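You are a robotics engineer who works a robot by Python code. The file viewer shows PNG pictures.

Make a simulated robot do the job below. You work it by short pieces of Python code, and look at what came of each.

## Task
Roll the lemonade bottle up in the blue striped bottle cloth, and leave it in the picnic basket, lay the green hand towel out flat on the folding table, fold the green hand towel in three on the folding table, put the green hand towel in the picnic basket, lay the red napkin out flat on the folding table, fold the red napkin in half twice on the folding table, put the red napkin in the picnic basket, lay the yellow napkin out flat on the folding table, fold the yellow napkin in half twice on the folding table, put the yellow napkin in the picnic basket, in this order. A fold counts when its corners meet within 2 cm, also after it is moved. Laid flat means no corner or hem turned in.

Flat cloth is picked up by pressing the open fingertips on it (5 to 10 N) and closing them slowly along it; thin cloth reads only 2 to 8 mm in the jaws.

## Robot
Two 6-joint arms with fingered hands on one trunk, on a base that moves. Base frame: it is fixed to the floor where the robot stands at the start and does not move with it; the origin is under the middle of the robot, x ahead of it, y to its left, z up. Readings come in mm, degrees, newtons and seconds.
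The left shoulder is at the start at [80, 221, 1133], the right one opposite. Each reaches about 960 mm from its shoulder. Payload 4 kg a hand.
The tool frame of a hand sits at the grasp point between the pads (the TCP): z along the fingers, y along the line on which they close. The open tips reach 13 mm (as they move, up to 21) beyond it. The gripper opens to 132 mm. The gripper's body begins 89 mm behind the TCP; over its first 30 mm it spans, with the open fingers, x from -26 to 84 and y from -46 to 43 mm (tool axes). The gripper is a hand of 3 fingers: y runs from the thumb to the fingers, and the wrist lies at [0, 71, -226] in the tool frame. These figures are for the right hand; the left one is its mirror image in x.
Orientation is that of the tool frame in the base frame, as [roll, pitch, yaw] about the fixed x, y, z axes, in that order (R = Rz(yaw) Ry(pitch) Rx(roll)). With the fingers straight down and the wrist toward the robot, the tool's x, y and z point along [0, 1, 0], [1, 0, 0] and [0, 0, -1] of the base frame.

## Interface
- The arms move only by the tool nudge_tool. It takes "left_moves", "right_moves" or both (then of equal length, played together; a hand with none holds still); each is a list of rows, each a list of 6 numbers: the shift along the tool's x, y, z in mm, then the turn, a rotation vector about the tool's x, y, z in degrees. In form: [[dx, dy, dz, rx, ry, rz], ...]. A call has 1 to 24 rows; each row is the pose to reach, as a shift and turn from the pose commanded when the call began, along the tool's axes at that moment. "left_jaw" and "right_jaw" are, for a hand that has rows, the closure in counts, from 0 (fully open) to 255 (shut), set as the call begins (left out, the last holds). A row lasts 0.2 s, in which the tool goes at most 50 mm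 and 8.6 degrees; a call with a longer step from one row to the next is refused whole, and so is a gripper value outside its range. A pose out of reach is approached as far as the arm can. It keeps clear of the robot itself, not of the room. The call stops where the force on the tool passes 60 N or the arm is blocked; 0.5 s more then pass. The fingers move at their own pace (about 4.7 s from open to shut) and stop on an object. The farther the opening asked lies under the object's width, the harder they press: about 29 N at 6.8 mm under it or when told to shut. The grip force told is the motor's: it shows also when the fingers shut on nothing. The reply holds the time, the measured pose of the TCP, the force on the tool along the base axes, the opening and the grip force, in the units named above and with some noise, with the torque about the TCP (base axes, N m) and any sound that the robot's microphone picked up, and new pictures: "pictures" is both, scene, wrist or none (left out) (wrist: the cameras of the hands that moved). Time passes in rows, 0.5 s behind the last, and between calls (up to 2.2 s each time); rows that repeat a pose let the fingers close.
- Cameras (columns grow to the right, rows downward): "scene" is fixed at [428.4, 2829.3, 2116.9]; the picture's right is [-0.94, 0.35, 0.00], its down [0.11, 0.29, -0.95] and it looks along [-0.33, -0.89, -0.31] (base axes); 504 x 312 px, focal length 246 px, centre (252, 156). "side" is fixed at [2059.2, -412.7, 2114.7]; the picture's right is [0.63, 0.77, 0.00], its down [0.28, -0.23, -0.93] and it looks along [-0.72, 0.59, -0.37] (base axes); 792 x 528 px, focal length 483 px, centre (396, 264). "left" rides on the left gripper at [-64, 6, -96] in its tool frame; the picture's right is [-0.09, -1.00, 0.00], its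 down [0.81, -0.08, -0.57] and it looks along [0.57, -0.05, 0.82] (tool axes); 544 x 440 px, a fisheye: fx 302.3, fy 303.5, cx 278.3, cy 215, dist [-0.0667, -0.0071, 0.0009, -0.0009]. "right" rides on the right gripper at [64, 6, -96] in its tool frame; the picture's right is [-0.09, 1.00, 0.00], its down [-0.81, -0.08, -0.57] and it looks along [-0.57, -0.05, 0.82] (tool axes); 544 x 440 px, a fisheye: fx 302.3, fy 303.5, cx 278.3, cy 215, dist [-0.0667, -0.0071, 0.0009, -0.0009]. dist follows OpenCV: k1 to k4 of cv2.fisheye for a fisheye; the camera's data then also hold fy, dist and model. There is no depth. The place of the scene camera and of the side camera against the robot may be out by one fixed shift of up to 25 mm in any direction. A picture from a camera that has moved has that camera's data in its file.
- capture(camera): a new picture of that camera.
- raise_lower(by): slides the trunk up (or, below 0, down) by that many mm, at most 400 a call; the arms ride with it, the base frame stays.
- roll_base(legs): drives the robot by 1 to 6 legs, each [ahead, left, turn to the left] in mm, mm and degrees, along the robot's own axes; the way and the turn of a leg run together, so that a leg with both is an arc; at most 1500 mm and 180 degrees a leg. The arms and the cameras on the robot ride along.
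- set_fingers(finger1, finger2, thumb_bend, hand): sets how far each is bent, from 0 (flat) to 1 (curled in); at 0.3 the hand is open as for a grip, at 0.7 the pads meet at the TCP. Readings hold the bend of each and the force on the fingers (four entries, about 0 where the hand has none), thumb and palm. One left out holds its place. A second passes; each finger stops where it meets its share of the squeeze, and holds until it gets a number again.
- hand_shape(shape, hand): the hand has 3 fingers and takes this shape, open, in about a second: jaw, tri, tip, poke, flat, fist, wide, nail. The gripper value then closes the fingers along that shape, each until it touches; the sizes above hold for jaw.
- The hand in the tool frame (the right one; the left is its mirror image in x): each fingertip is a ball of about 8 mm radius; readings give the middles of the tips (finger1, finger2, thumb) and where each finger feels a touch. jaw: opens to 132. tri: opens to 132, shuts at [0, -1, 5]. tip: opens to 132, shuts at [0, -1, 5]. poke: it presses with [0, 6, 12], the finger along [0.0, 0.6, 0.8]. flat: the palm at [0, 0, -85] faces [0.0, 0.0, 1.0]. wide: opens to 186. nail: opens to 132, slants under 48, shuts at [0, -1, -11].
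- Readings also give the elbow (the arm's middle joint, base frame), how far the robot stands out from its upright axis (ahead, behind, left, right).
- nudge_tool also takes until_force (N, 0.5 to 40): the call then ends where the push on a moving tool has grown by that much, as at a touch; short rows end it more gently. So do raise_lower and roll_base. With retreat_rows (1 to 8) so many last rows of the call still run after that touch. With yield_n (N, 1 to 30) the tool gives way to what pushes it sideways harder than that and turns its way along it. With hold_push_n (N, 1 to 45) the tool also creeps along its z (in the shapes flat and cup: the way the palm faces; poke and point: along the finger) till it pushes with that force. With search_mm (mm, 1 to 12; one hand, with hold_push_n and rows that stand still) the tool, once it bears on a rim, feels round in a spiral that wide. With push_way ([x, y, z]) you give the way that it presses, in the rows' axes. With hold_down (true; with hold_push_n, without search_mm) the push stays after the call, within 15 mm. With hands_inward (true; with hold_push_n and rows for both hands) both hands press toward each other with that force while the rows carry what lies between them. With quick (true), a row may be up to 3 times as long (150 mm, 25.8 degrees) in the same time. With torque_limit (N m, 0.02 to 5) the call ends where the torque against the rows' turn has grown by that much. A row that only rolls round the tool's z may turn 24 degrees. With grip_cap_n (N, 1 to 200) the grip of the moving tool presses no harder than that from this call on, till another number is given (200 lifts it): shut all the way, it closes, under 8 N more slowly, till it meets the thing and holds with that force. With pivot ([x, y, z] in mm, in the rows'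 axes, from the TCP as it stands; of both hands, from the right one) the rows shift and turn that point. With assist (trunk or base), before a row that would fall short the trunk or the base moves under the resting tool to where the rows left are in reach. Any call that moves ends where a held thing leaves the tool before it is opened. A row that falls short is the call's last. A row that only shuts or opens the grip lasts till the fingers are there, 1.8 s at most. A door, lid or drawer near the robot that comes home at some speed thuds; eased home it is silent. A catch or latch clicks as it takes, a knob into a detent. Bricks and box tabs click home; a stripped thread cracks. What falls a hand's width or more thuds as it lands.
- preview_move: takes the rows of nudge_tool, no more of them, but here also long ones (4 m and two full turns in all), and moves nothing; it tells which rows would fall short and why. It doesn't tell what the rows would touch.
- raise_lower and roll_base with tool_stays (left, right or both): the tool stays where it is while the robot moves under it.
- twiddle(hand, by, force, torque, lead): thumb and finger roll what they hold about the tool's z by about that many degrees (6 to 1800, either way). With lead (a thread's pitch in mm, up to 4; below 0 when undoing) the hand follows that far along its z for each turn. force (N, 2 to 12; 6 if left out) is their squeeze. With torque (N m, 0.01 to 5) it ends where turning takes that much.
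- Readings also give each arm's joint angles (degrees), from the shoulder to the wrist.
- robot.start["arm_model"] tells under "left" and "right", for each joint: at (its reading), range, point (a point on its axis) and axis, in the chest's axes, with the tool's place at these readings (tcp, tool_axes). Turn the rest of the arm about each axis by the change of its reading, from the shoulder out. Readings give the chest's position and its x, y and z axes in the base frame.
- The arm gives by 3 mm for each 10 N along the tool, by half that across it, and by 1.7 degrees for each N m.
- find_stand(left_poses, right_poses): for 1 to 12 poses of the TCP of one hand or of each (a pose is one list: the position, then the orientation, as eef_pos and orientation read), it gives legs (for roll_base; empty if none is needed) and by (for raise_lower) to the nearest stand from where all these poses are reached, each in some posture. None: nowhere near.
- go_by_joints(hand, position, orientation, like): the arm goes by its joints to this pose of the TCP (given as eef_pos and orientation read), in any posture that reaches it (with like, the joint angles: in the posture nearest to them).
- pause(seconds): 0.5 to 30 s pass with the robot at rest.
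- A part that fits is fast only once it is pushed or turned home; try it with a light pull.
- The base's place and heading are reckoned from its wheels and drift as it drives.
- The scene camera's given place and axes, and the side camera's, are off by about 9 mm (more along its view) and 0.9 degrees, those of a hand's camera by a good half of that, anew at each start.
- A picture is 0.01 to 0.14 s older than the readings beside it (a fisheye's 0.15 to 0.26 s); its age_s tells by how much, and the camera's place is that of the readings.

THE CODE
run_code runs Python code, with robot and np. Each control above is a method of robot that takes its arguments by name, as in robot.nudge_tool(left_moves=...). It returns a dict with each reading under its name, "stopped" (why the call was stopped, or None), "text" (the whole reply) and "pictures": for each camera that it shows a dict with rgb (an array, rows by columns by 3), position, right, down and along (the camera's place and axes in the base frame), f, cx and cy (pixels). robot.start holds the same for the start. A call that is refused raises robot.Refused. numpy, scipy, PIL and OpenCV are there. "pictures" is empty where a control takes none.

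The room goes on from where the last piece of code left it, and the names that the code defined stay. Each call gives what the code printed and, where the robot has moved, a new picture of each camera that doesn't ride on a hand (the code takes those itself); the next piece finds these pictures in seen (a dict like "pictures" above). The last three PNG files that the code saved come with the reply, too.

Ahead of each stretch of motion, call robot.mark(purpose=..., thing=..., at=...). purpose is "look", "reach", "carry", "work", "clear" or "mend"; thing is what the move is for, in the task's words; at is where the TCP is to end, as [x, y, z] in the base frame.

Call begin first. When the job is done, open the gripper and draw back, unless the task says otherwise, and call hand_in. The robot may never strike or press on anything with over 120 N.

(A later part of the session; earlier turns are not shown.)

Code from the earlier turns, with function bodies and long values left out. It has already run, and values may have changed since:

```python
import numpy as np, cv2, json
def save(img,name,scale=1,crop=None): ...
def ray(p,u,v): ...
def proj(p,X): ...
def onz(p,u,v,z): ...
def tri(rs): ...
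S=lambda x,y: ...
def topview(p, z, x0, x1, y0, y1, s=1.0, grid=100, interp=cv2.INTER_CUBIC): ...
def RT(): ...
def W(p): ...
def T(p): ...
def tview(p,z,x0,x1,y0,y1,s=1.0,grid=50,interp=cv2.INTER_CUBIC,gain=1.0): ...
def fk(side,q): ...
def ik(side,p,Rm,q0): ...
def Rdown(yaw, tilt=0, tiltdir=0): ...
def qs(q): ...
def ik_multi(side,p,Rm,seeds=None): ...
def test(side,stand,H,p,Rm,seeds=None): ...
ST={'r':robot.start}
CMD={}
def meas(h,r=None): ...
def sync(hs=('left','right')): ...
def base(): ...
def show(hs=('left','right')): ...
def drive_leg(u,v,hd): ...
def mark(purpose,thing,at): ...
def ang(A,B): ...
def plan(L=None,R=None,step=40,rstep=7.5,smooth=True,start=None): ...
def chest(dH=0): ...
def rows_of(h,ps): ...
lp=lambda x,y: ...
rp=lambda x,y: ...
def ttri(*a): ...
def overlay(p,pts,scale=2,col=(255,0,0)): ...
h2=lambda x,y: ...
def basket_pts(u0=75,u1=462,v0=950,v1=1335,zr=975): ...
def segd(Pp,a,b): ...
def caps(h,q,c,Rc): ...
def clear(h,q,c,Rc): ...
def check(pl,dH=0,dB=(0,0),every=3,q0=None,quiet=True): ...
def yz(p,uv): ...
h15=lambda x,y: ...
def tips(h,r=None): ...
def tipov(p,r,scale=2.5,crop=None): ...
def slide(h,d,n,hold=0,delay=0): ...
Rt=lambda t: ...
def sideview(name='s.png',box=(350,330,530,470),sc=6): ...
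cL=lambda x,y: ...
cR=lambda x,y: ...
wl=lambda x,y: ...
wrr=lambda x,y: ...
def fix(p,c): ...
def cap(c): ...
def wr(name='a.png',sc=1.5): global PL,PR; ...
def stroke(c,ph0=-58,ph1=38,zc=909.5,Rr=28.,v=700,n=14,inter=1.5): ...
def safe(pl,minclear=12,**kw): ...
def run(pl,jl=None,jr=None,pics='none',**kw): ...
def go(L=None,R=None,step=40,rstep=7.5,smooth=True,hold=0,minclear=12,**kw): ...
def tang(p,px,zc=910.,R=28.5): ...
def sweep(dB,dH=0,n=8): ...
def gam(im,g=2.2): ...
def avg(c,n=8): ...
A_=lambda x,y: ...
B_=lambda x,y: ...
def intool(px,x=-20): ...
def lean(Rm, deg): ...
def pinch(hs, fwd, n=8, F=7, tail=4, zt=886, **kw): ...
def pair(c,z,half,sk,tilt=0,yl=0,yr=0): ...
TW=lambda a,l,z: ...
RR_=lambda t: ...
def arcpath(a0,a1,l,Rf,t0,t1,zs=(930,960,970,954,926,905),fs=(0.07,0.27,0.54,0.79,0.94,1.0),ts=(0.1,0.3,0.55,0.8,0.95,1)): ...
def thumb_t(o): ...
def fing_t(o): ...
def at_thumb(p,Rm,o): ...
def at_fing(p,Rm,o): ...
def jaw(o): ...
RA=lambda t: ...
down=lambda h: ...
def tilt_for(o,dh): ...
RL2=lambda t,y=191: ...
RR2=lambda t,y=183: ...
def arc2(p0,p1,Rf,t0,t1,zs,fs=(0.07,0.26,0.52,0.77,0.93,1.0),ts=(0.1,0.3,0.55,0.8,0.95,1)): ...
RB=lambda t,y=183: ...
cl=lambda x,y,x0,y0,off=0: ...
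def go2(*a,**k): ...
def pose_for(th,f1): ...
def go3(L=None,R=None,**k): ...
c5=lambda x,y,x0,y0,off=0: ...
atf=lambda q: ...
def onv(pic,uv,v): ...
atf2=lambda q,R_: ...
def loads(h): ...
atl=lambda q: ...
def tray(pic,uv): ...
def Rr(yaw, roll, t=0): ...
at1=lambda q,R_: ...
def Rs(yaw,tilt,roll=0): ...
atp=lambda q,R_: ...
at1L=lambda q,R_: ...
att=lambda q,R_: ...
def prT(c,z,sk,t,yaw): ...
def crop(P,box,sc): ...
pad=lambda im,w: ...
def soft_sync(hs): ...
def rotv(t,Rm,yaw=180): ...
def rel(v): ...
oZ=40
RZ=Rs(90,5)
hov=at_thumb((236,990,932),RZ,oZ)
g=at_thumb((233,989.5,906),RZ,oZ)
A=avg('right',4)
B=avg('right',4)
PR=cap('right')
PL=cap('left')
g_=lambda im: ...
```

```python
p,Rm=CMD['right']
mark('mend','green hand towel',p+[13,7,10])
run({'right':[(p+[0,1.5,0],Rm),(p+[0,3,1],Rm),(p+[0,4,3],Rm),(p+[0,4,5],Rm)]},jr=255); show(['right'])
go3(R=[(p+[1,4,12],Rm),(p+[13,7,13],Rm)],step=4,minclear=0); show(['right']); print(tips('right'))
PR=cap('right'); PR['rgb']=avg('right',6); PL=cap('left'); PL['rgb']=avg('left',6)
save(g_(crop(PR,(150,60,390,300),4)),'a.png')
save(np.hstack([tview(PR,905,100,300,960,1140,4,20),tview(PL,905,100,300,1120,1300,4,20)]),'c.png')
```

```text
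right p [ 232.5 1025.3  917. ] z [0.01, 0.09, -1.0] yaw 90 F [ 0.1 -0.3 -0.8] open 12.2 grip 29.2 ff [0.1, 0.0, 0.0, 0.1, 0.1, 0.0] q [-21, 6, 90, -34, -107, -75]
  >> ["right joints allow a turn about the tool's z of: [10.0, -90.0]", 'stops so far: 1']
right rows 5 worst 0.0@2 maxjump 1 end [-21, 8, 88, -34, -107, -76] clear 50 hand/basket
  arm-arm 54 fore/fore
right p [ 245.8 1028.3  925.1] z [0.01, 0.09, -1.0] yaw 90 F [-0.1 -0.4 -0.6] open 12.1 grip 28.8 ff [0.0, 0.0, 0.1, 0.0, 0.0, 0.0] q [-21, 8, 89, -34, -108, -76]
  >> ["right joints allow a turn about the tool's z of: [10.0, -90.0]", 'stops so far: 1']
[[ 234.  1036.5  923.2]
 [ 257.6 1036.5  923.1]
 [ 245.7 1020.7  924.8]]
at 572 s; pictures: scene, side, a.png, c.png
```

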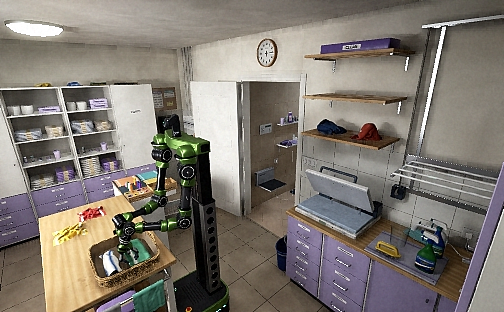

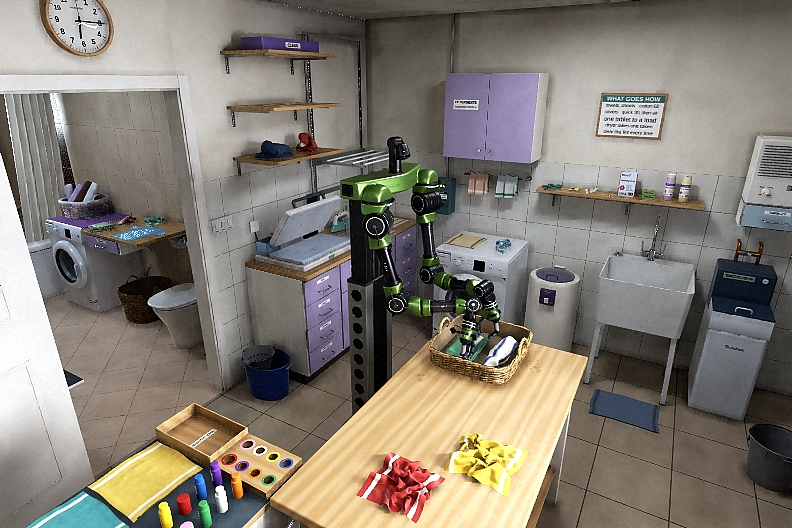

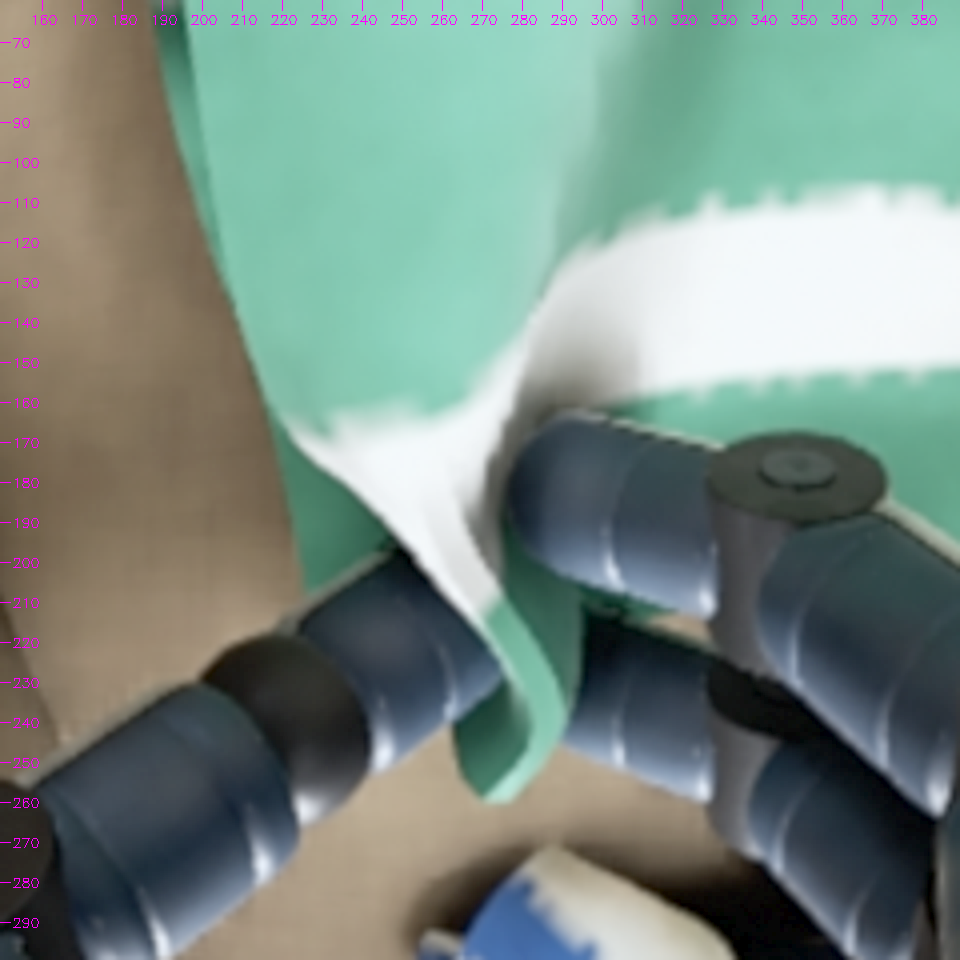

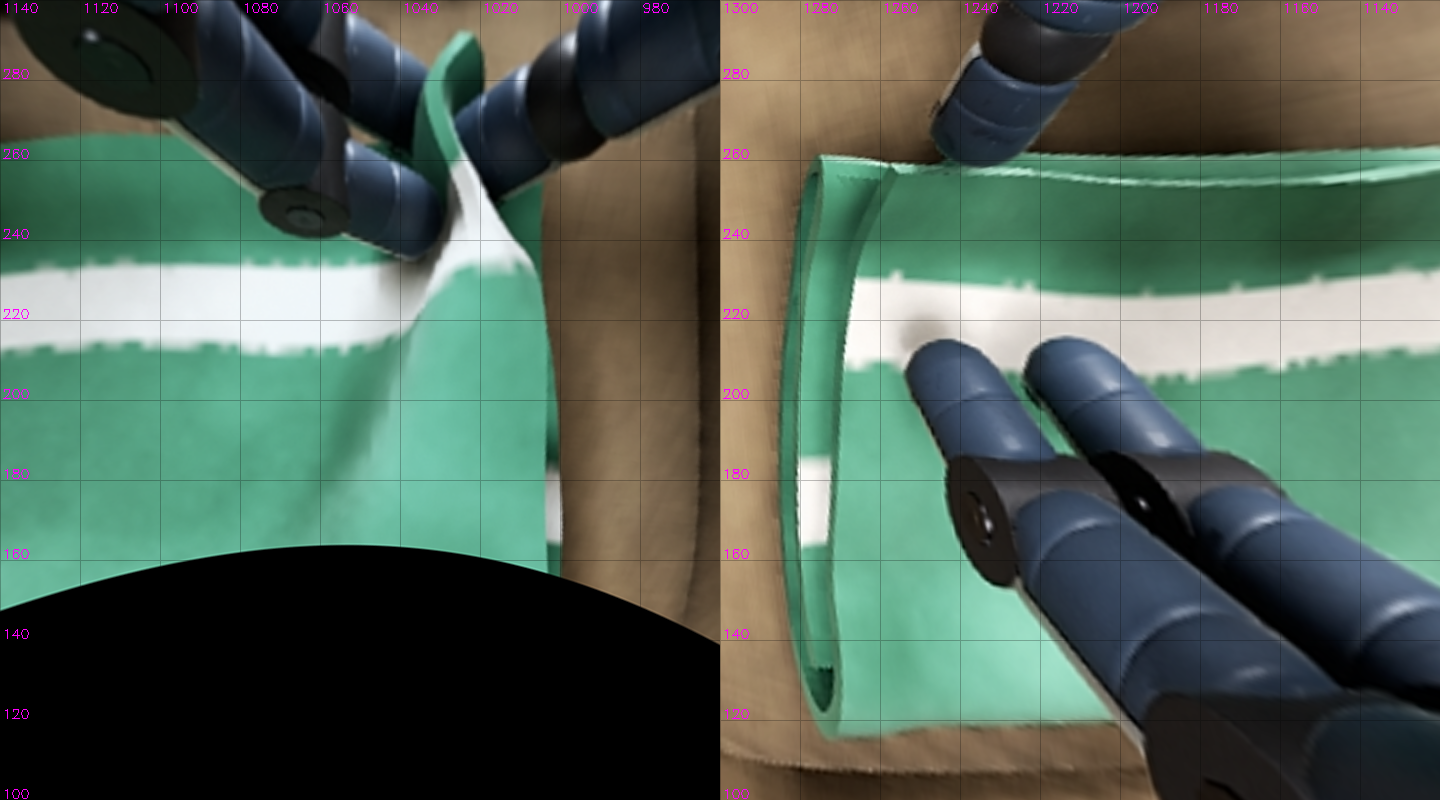

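```python
print('left hem corner',T(onz(PL,*proj(PL,W([257,1257,905])),915)))
RZ2=Rs(90,12.5)
g=at_thumb((243.5,1020,905.5),RZ2,4)
RLd=RB(-11,180)
gl=at_fing((229,1232,909.5),RLd,31.5); print(g[0],gl[0],gl[0]+RLd@thumb_t(31.5))
mark('mend','green hand towel',g[0])
go3(L=[(gl[0]+[0,5,20],RLd),(gl[0]+[0,0,14],RLd)],R=[(g[0]+[1,0,7],Rs(90,10)),g],step=4,rstep=3,minclear=0); show(); print(tips('right'))
ST['r']=robot.set_fingers(finger1=0.3,finger2=0.3,thumb_bend=0.69,hand='right'); show(['right']); print(tips('right'))
PR=cap('right'); PR['rgb']=avg('right',6); PL=cap('left'); PL['rgb']=avg('left',6)
save(g_(crop(PR,(130,40,450,300),3)),'a.png')
save(np.hstack([tview(PR,910,100,300,960,1140,4,20),tview(PL,910,100,300,1120,1300,4,20)]),'c.png')
```

```text
left hem corner [ 256.9 1261.7  915. ]
[ 243.5 1029.4  911.7] [ 252.8 1232.   910.2] [ 275.9 1232.   901.6]
left rows 7 worst 0.0@6 maxjump 1 end [-19, 5, 93, -9, -70, -160] clear 54 cam/basket
right rows 7 worst 0.0@6 maxjump 1 end [-17, 6, 89, -27, -103, -77] clear 33 hand/basket
  arm-arm 54 fore/fore
left p [ 252.4 1231.9  924.7] z [-0.19, 0.0, -0.98] yaw -180 F [-1.   0.3  1.1] open 31.2 grip 0.0 ff [0.0, 0.0, 0.0, 0.0, 0.1, 0.1] q [-19, 4, 94, -10, -71, -160]
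right p [ 243.4 1028.7  912.6] z [0.01, 0.21, -0.98] yaw 90 F [-0.2 -1.1  2.1] open 12.0 grip 28.5 ff [0.0, 0.0, 0.1, 0.1, 0.0, 0.1] q [-17, 6, 90, -27, -103, -76]
  >> ["left joints allow a turn about the tool's z of: [10.0, -90.0]", "right joints allow a turn about the tool's z of: [20.0, -90.0]", 'stops so far: 1']
[[ 231.6 1037.2  911.8]
 [ 255.2 1037.2  911.7]
 [ 243.3 1021.2  911.4]]
right p [ 243.1 1028.8  911.5] z [0.01, 0.21, -0.98] yaw 90 F [ 0.3 -0.6  0.7] open 63.4 grip 0.1 ff [0.0, 0.0, 0.1, 0.0, 0.0, 0.0] q [-17, 6, 90, -27, -103, -76]
  >> ['stops so far: 1']
[[ 231.8 1096.8  920.1]
 [ 255.4 1095.3  918.3]
 [ 243.2 1019.8  905.4]]
at 576 s; pictures: scene, side, a.png, c.png
```

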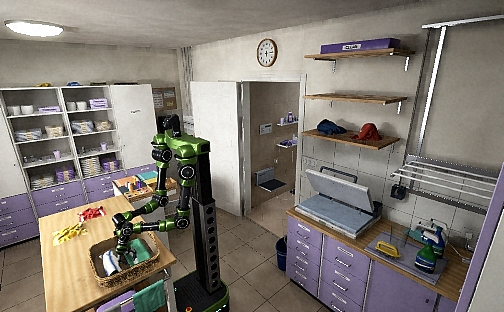

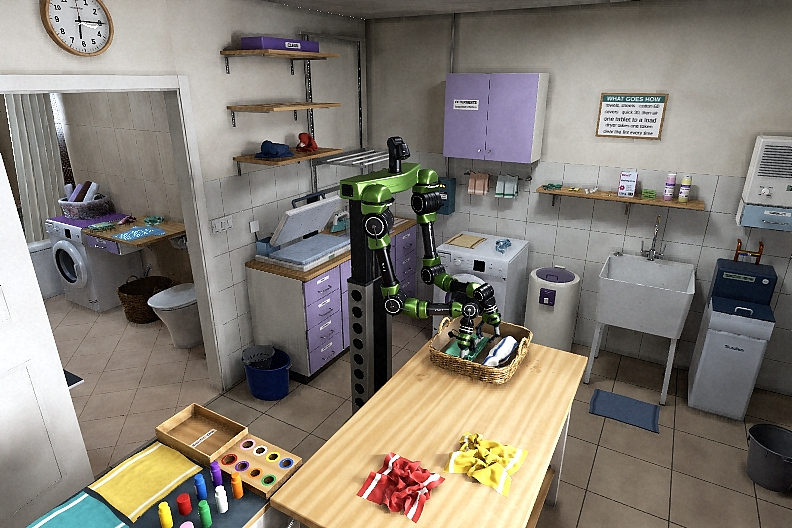

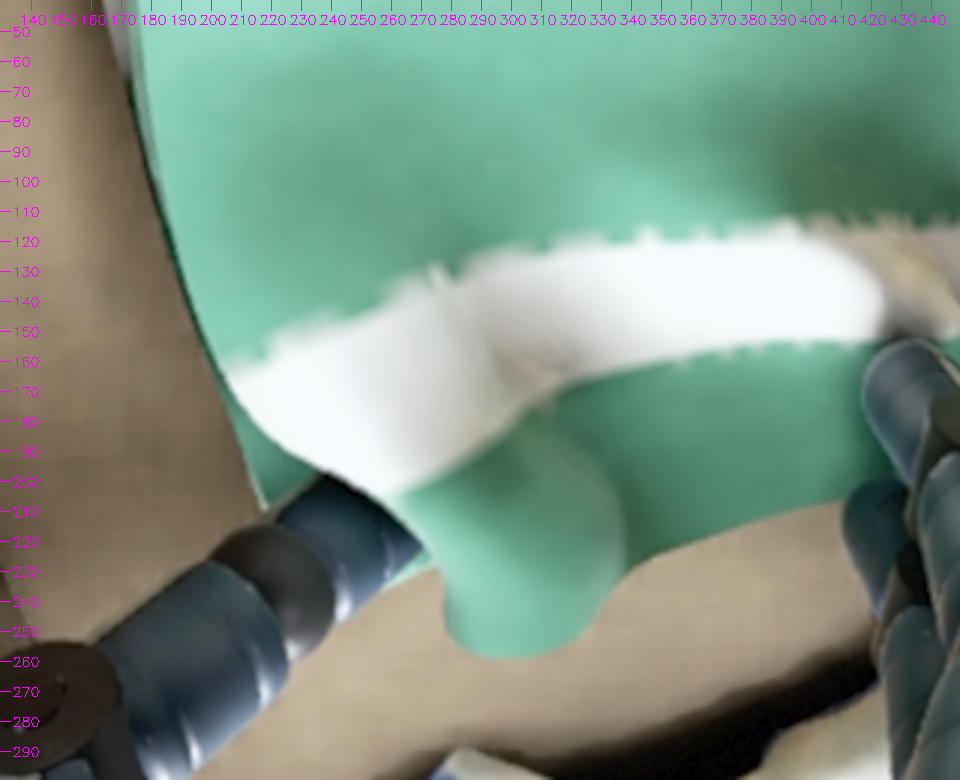

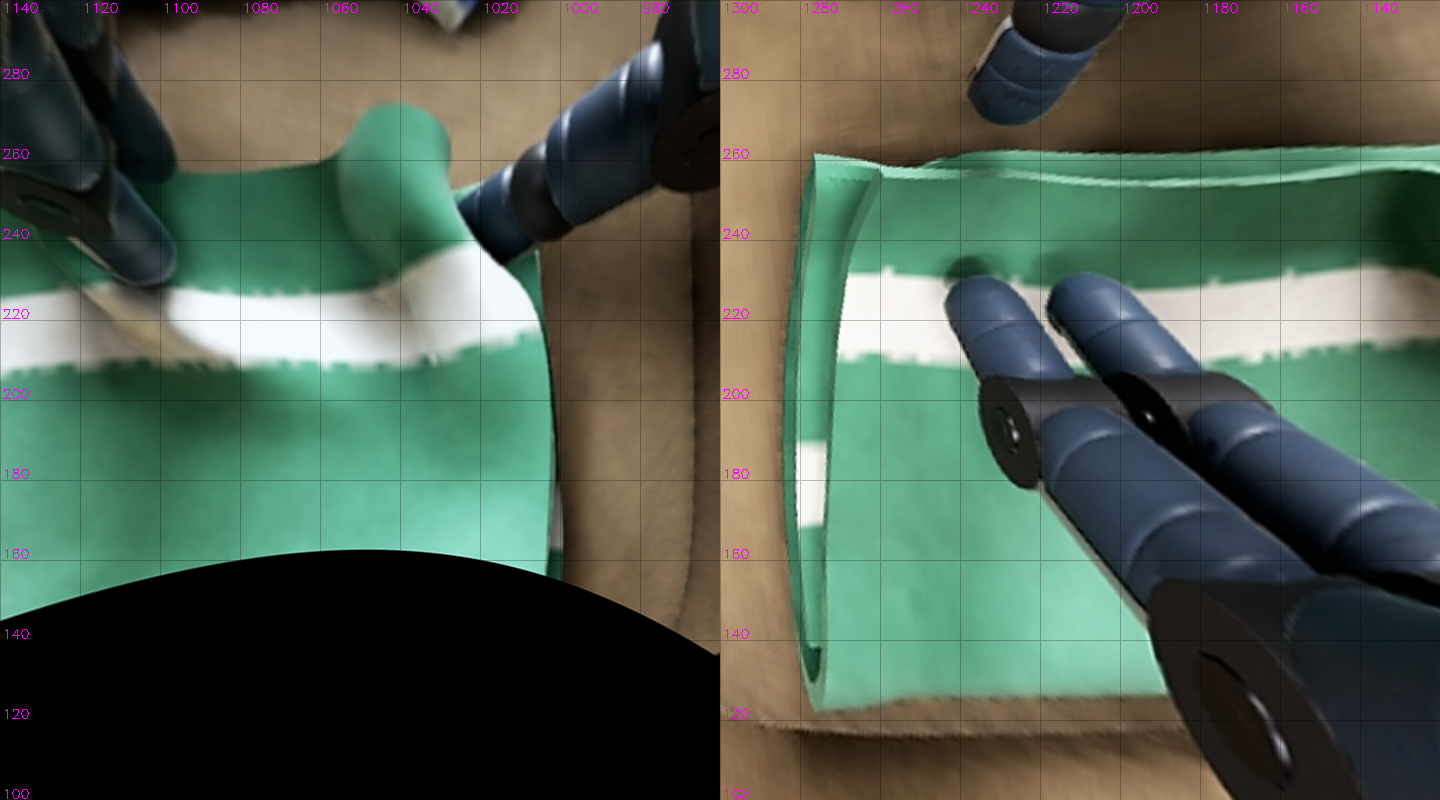

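```python
ST['r']=robot.set_fingers(finger1=0.18,finger2=0.18,thumb_bend=0.69,hand='right'); thR=np.array(ST['r']['right_fingertips'][2]); print(tips('right'))
RZ3=Rs(90,14.5)
mark('mend','green hand towel',gl[0]+[0,15,0])
go3(L=[(gl[0]+[0,0,-0.5],RLd)],R=[(np.array([243.3,1019.5,901.5])-RZ3@thR,RZ3)],step=4,minclear=0,hold=1); show(); print(tips('left'),tips('right'))
go3(L=[(gl[0]+[0,15,-0.5],RLd)],step=3,minclear=0); show(); print(tips('left'))
PR=cap('right'); PR['rgb']=avg('right',6); PL=cap('left'); PL['rgb']=avg('left',6)
save(g_(crop(PR,(130,40,450,300),3)),'a.png')
save(np.hstack([tview(PR,910,100,300,960,1140,4,20),tview(PL,910,100,300,1120,1300,4,20)]),'c.png')
```

```text
[[ 231.2 1113.   930.3]
 [ 255.3 1112.9  930.2]
 [ 243.1 1019.8  905.4]]
left rows 5 worst 0.0@3 maxjump 1 end [-19, 5, 91, -10, -68, -160] clear 45 cam/basket
right rows 5 worst 0.0@1 maxjump 1 end [-16, 6, 89, -25, -102, -77] clear 26 hand/basket
  arm-arm 66 fore/fore
left p [ 252.6 1232.2  910.2] z [-0.19, 0.0, -0.98] yaw -180 F [-1.1 -0.3  0.9] open 31.3 grip 0.1 ff [0.1, 0.0, 0.0, 0.0, 0.0, 0.1] q [-19, 5, 91, -10, -68, -160]
right p [ 243.1 1027.6  909. ] z [0.01, 0.25, -0.97] yaw 90 F [ 0.6 -0.3  3.7] open 81.0 grip 0.1 ff [0.1, 0.0, 0.0, 0.0, 0.1, 0.0] q [-16, 6, 90, -25, -102, -77]
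  >> ["left joints allow a turn about the tool's z of: [10.0, -90.0]", "right joints allow a turn about the tool's z of: [20.0, -90.0]", 'stops so far: 1']
[[ 228.7 1244.4  910.3]
 [ 228.3 1220.7  909.4]
 [ 276.4 1232.3  902.1]] [[ 231.4 1111.1  930.6]
 [ 255.5 1111.   930.4]
 [ 243.5 1019.5  904.4]]
left rows 5 worst 0.0@0 maxjump 1 end [-17, 4, 92, -9, -68, -162] clear 34 cam/basket
  arm-arm 75 fore/fore
STOPPED stopped in row 5 (right hand): the held thing left the tool; the commanded pose is now the measured one
left p [ 252.7 1246.9  909.9] z [-0.19, 0.0, -0.98] yaw -180 F [-1.1 -0.3  0.9] open 31.3 grip 0.1 ff [0.1, 0.1, 0.0, 0.0, 0.0, 0.1] q [-17, 4, 92, -9, -68, -162]
right p [ 243.2 1027.6  909.7] z [0.0, 0.25, -0.97] yaw 90 F [-0.  -0.1  1.7] open 81.1 grip 0.0 ff [0.0, 0.1, 0.0, 0.0, 0.0, 0.1] q [-16, 6, 90, -25, -102, -77]
  >> ["left joints allow a turn about the tool's z of: [0.0, -90.0]", 'stops so far: 1', 'stopped in row 5 (right hand): the held thing left the tool; the commanded pose is now the measured one']
left rows 1 worst 0.0@0 maxjump 0 end [-17, 4, 92, -9, -68, -162] clear 34 cam/basket
  arm-arm 87 fore/fore
left p [ 252.8 1247.   910. ] z [-0.19, 0.0, -0.98] yaw -180 F [-0.8 -0.4  0.9] open 31.6 grip 0.1 ff [0.0, 0.0, 0.0, 0.1, 0.0, 0.0] q [-17, 4, 92, -9, -68, -162]
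right p [ 242.9 1027.4  909.6] z [0.01, 0.25, -0.97] yaw 90 F [1.1 0.7 1.7] open 81.0 grip 0.1 ff [0.0, 0.0, 0.1, 0.0, 0.1, 0.0] q [-16, 6, 90, -25, -102, -77]
  >> ["left joints allow a turn about the tool's z of: [0.0, -90.0]", 'stops so far: 1']
[[ 228.9 1259.1  910.1]
 [ 228.4 1234.7  909.6]
 [ 276.6 1247.   901.9]]
at 581 s; pictures: scene, side, a.png, c.png
```

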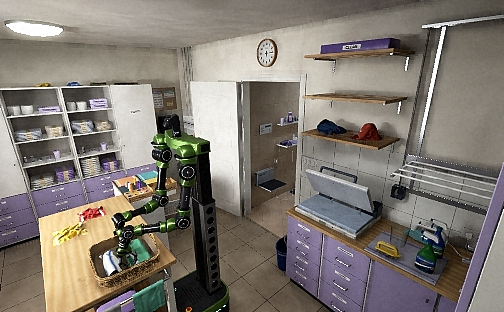

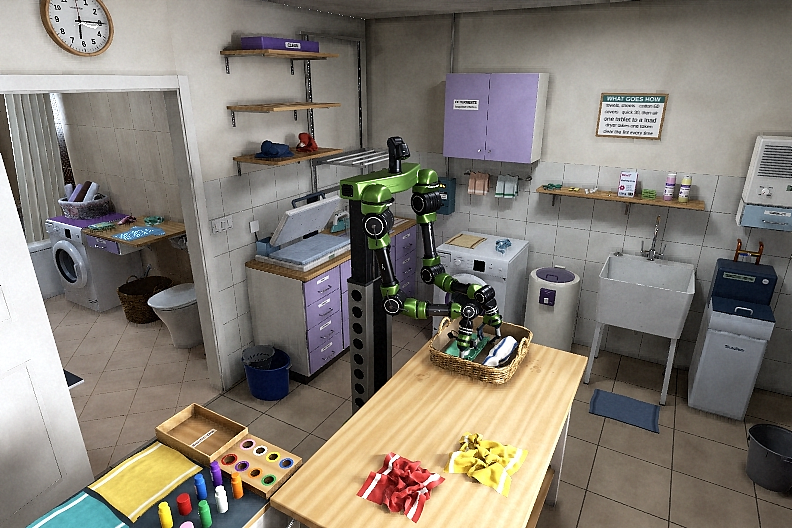

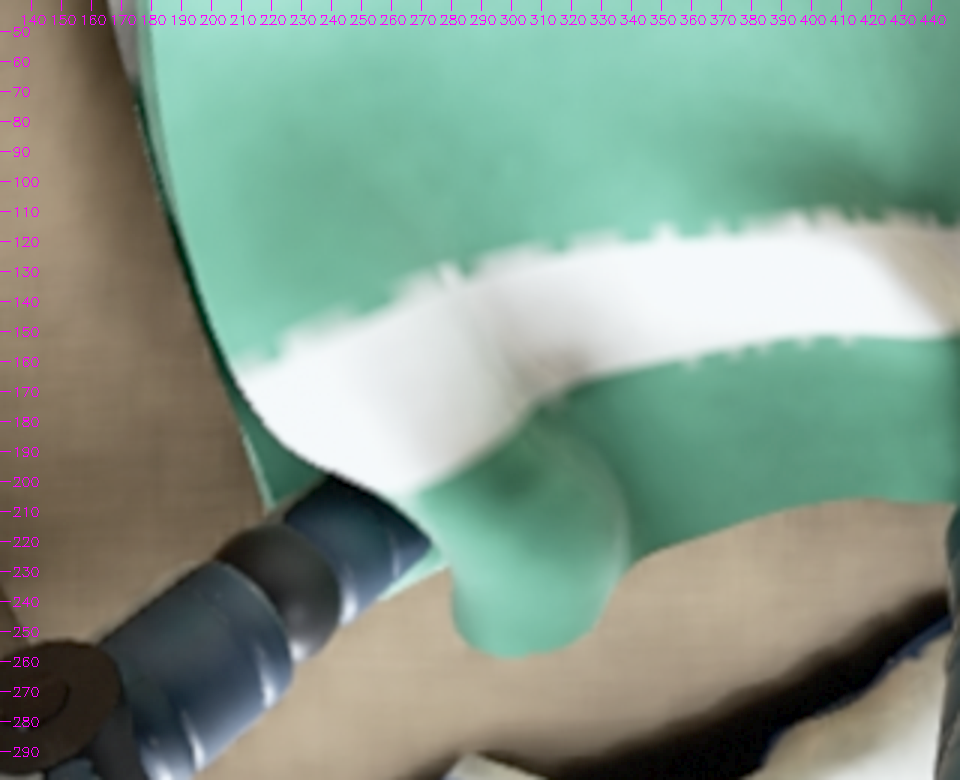

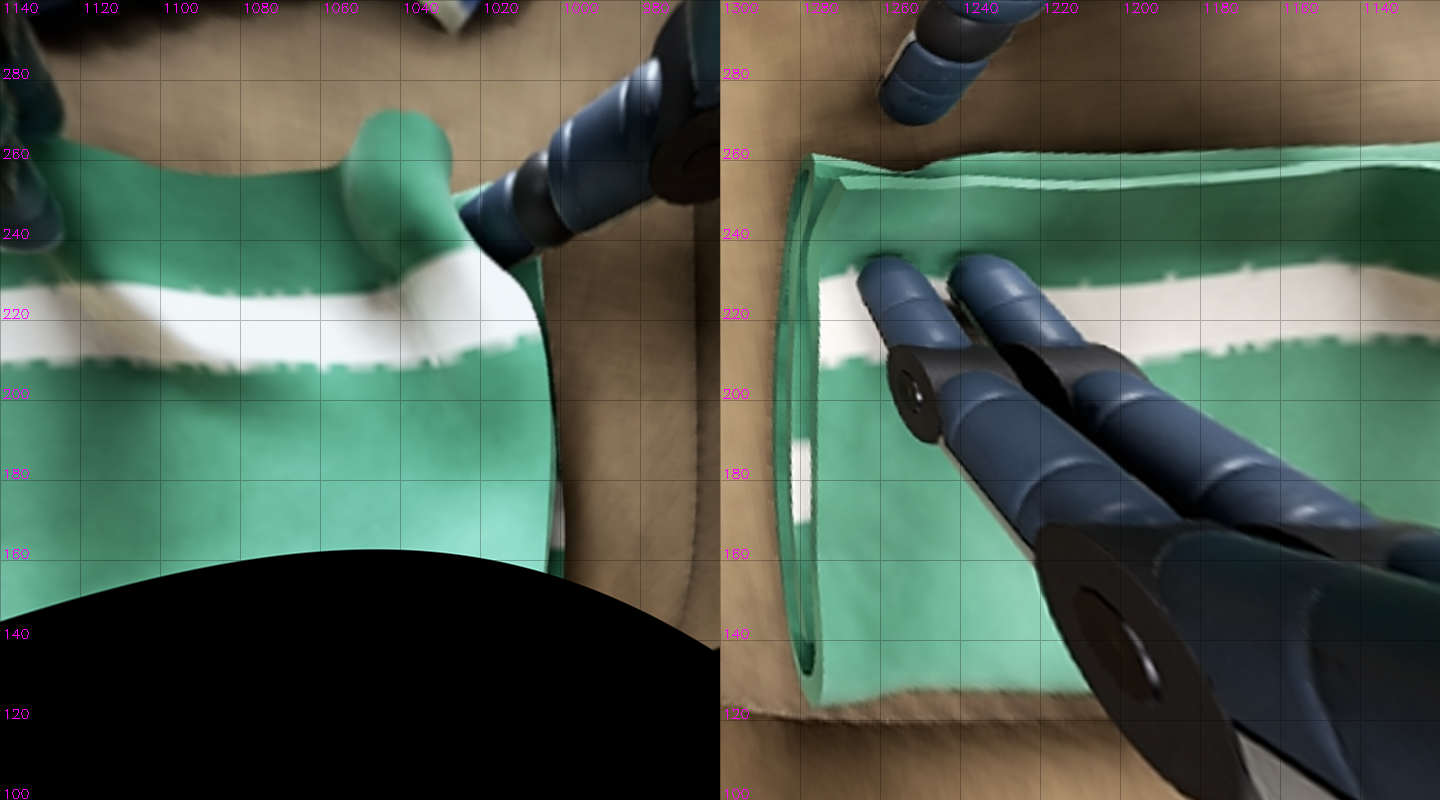

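```python
RZ4=Rs(90,7)
t=lambda q,R_:(np.array(q,float)-R_@thR,R_)
mark('mend','green hand towel',t((248,1019,918),RZ4)[0])
go3(R=[t((244,1019.5,911),Rs(90,13)),t((248,1019,918),RZ4)],step=4,rstep=3,minclear=0); show(['right']); print(tips('right'))
A=avg('right',4)
ST['r']=robot.set_fingers(finger1=0.18,finger2=0.18,thumb_bend=0.5,hand='right'); show(['right']); print(tips('right'))
PR=cap('right'); PR['rgb']=avg('right',6); PL=cap('left'); PL['rgb']=avg('left',6)
save(g_(np.hstack([A[40:300,130:450],PR['rgb'][40:300,130:450]])),'a.png',2.5)
save(np.hstack([tview(PR,910,100,300,960,1140,4,20),tview(PL,910,100,300,1120,1300,4,20)]),'c.png')
```

```text
right rows 5 worst 0.0@0 maxjump 2 end [-19, 8, 88, -32, -106, -76] clear 30 hand/basket
  arm-arm 58 fore/fore
right p [ 248.  1028.   923.9] z [0.0, 0.12, -0.99] yaw 90 F [-0.2 -0.2 -0.5] open 82.4 grip 0.1 ff [0.0, 0.0, 0.0, 0.0, 0.0, 0.0] q [-20, 8, 89, -32, -107, -76]
  >> ["right joints allow a turn about the tool's z of: [10.0, -90.0]", 'stops so far: 1']
[[ 236.3 1113.6  934.6]
 [ 260.4 1113.4  934.4]
 [ 248.3 1017.9  918.8]]
right p [ 247.7 1027.8  924.4] z [0.0, 0.12, -0.99] yaw 90 F [-0.5 -0.8 -0.7] open 113.5 grip 0.0 ff [0.0, 0.1, 0.0, 0.0, 0.1, 0.1] q [-20, 8, 89, -32, -107, -76]
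  >> ['stops so far: 1']
[[ 235.9 1113.4  935.1]
 [ 260.  1113.3  934.9]
 [ 247.7  986.3  915.7]]
at 583 s; pictures: scene, side, a.png, c.png
```

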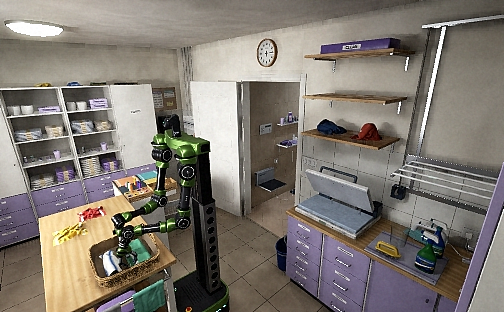

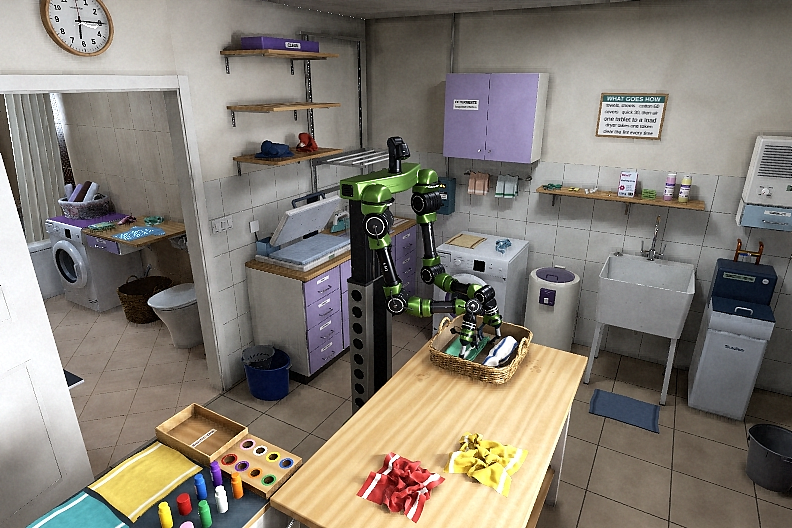

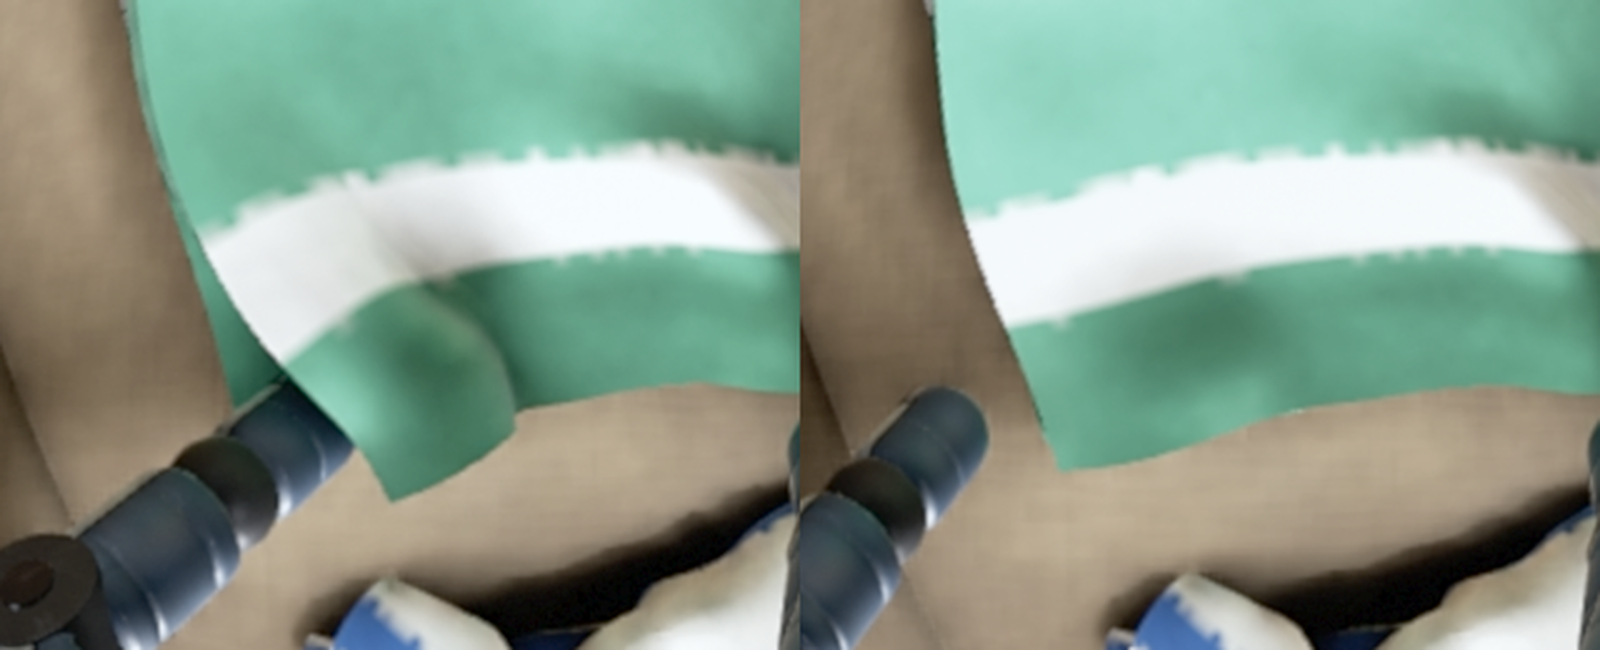

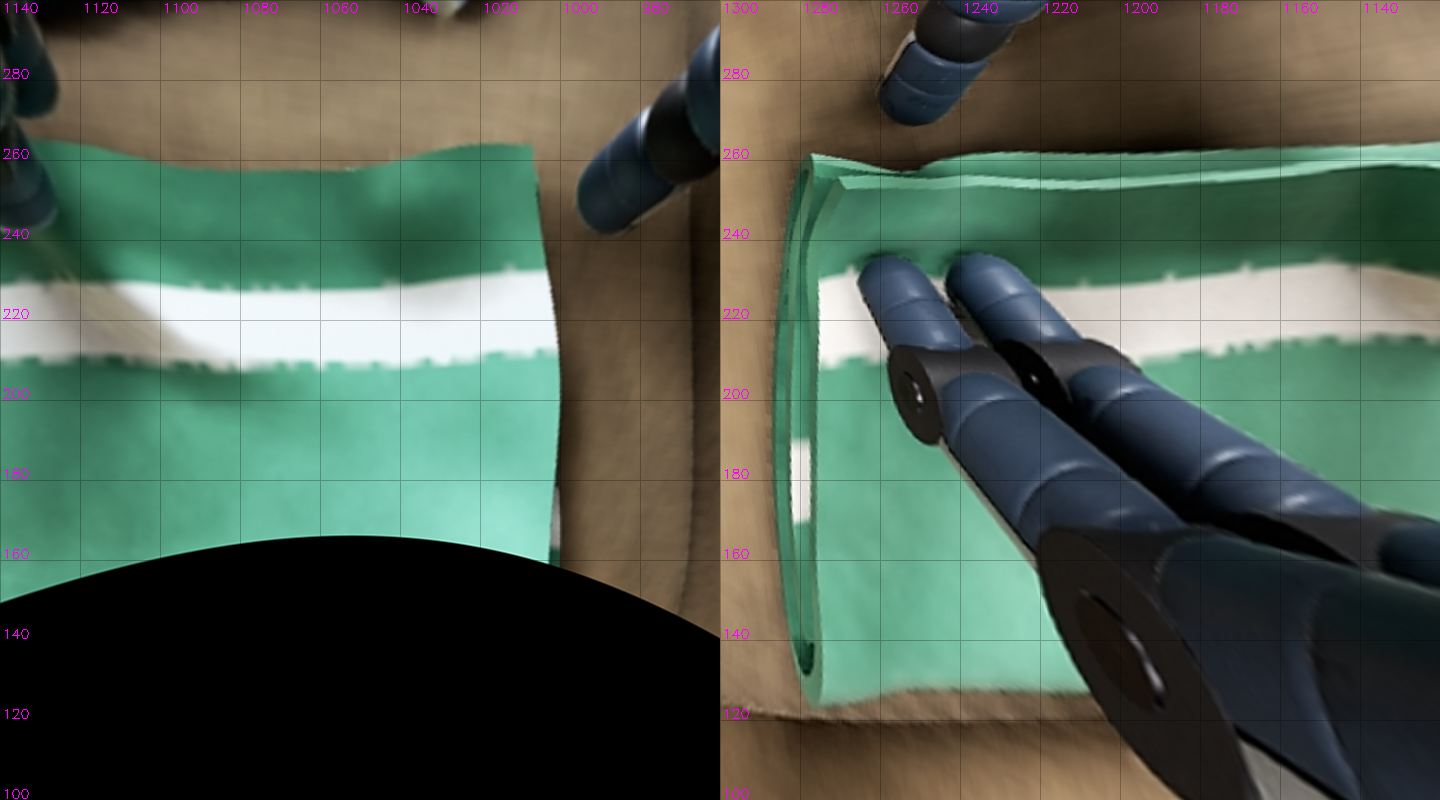

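```python
pL,RL=CMD['left']; pR,RR=CMD['right']
mark('clear','green hand towel',[245,1033,985])
go3(L=[(pL+[0,0,14],RL),(pL+[-3,0,45],RL)],R=[(pR+[0,0,14],RR),(pR+[-1,1,40],Rs(92,4))],step=[7,16],minclear=0)
go3(L=[((245,1249,970),RB(-7,180)),((242,1250,985),RB(-5,180))],R=[((245,1031,978),Rdown(135)),((242,1033,985),RB(-5,180))],step=20,jl=jaw(46),jr=jaw(46),minclear=8); show()
PR=cap('right'); PR['rgb']=avg('right',10); PL=cap('left'); PL['rgb']=avg('left',10)
save(np.hstack([PL['rgb'],PR['rgb']]),'w.png',1.5)
A=crop(PL,(280,85,340,145),12); B=crop(PR,(250,305,310,365),12)
C=crop(PR,(205,85,265,145),12); D=crop(PL,(240,305,300,365),12)
save(np.vstack([np.hstack([A,B]),np.hstack([C,D])]),'a.png')
a=tview(PL,902,85,285,1235,1300,6,10); b=tview(PR,902,85,285,980,1045,6,10)
save(np.hstack([a,b]),'b.png')
```

```text
left rows 4 worst 0.0@3 maxjump 3 end [-17, 4, 99, -8, -75, -163] clear 38 cam/basket
right rows 4 worst 0.0@0 maxjump 2 end [-21, 9, 94, -37, -112, -81] clear 53 hand/basket
  arm-arm 44 fore/fore
left rows 12 worst 0.0@10 maxjump 1 end [-18, 0, 108, -10, -75, -163] clear 74 cam/basket
right rows 12 worst 0.0@4 maxjump 8 end [-17, -1, 109, -10, -75, -163] clear 87 hand/basket
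  arm-arm 41 fore/fore
left p [ 242.2 1249.7  984.7] z [-0.09, -0.0, -1.0] yaw -180 F [-0.9 -0.3  0.1] open 45.1 grip 0.1 ff [0.1, 0.1, 0.0, 0.1, 0.0, 0.1] q [-18, 0, 109, -10, -75, -162]
right p [ 241.8 1032.1  985.7] z [-0.08, -0.0, -1.0] yaw 180 F [-0.5  0.2  0.4] open 46.6 grip 0.1 ff [0.1, 0.1, 0.1, 0.0, 0.0, 0.0] q [-17, -1, 110, -11, -75, -162]
  >> ["left joints allow a turn about the tool's z of: [0.0, -80.0]", "right joints allow a turn about the tool's z of: [80.0, 0.0]", 'stops so far: 1']
at 588 s; pictures: scene, side, w.png, a.png, b.png
```

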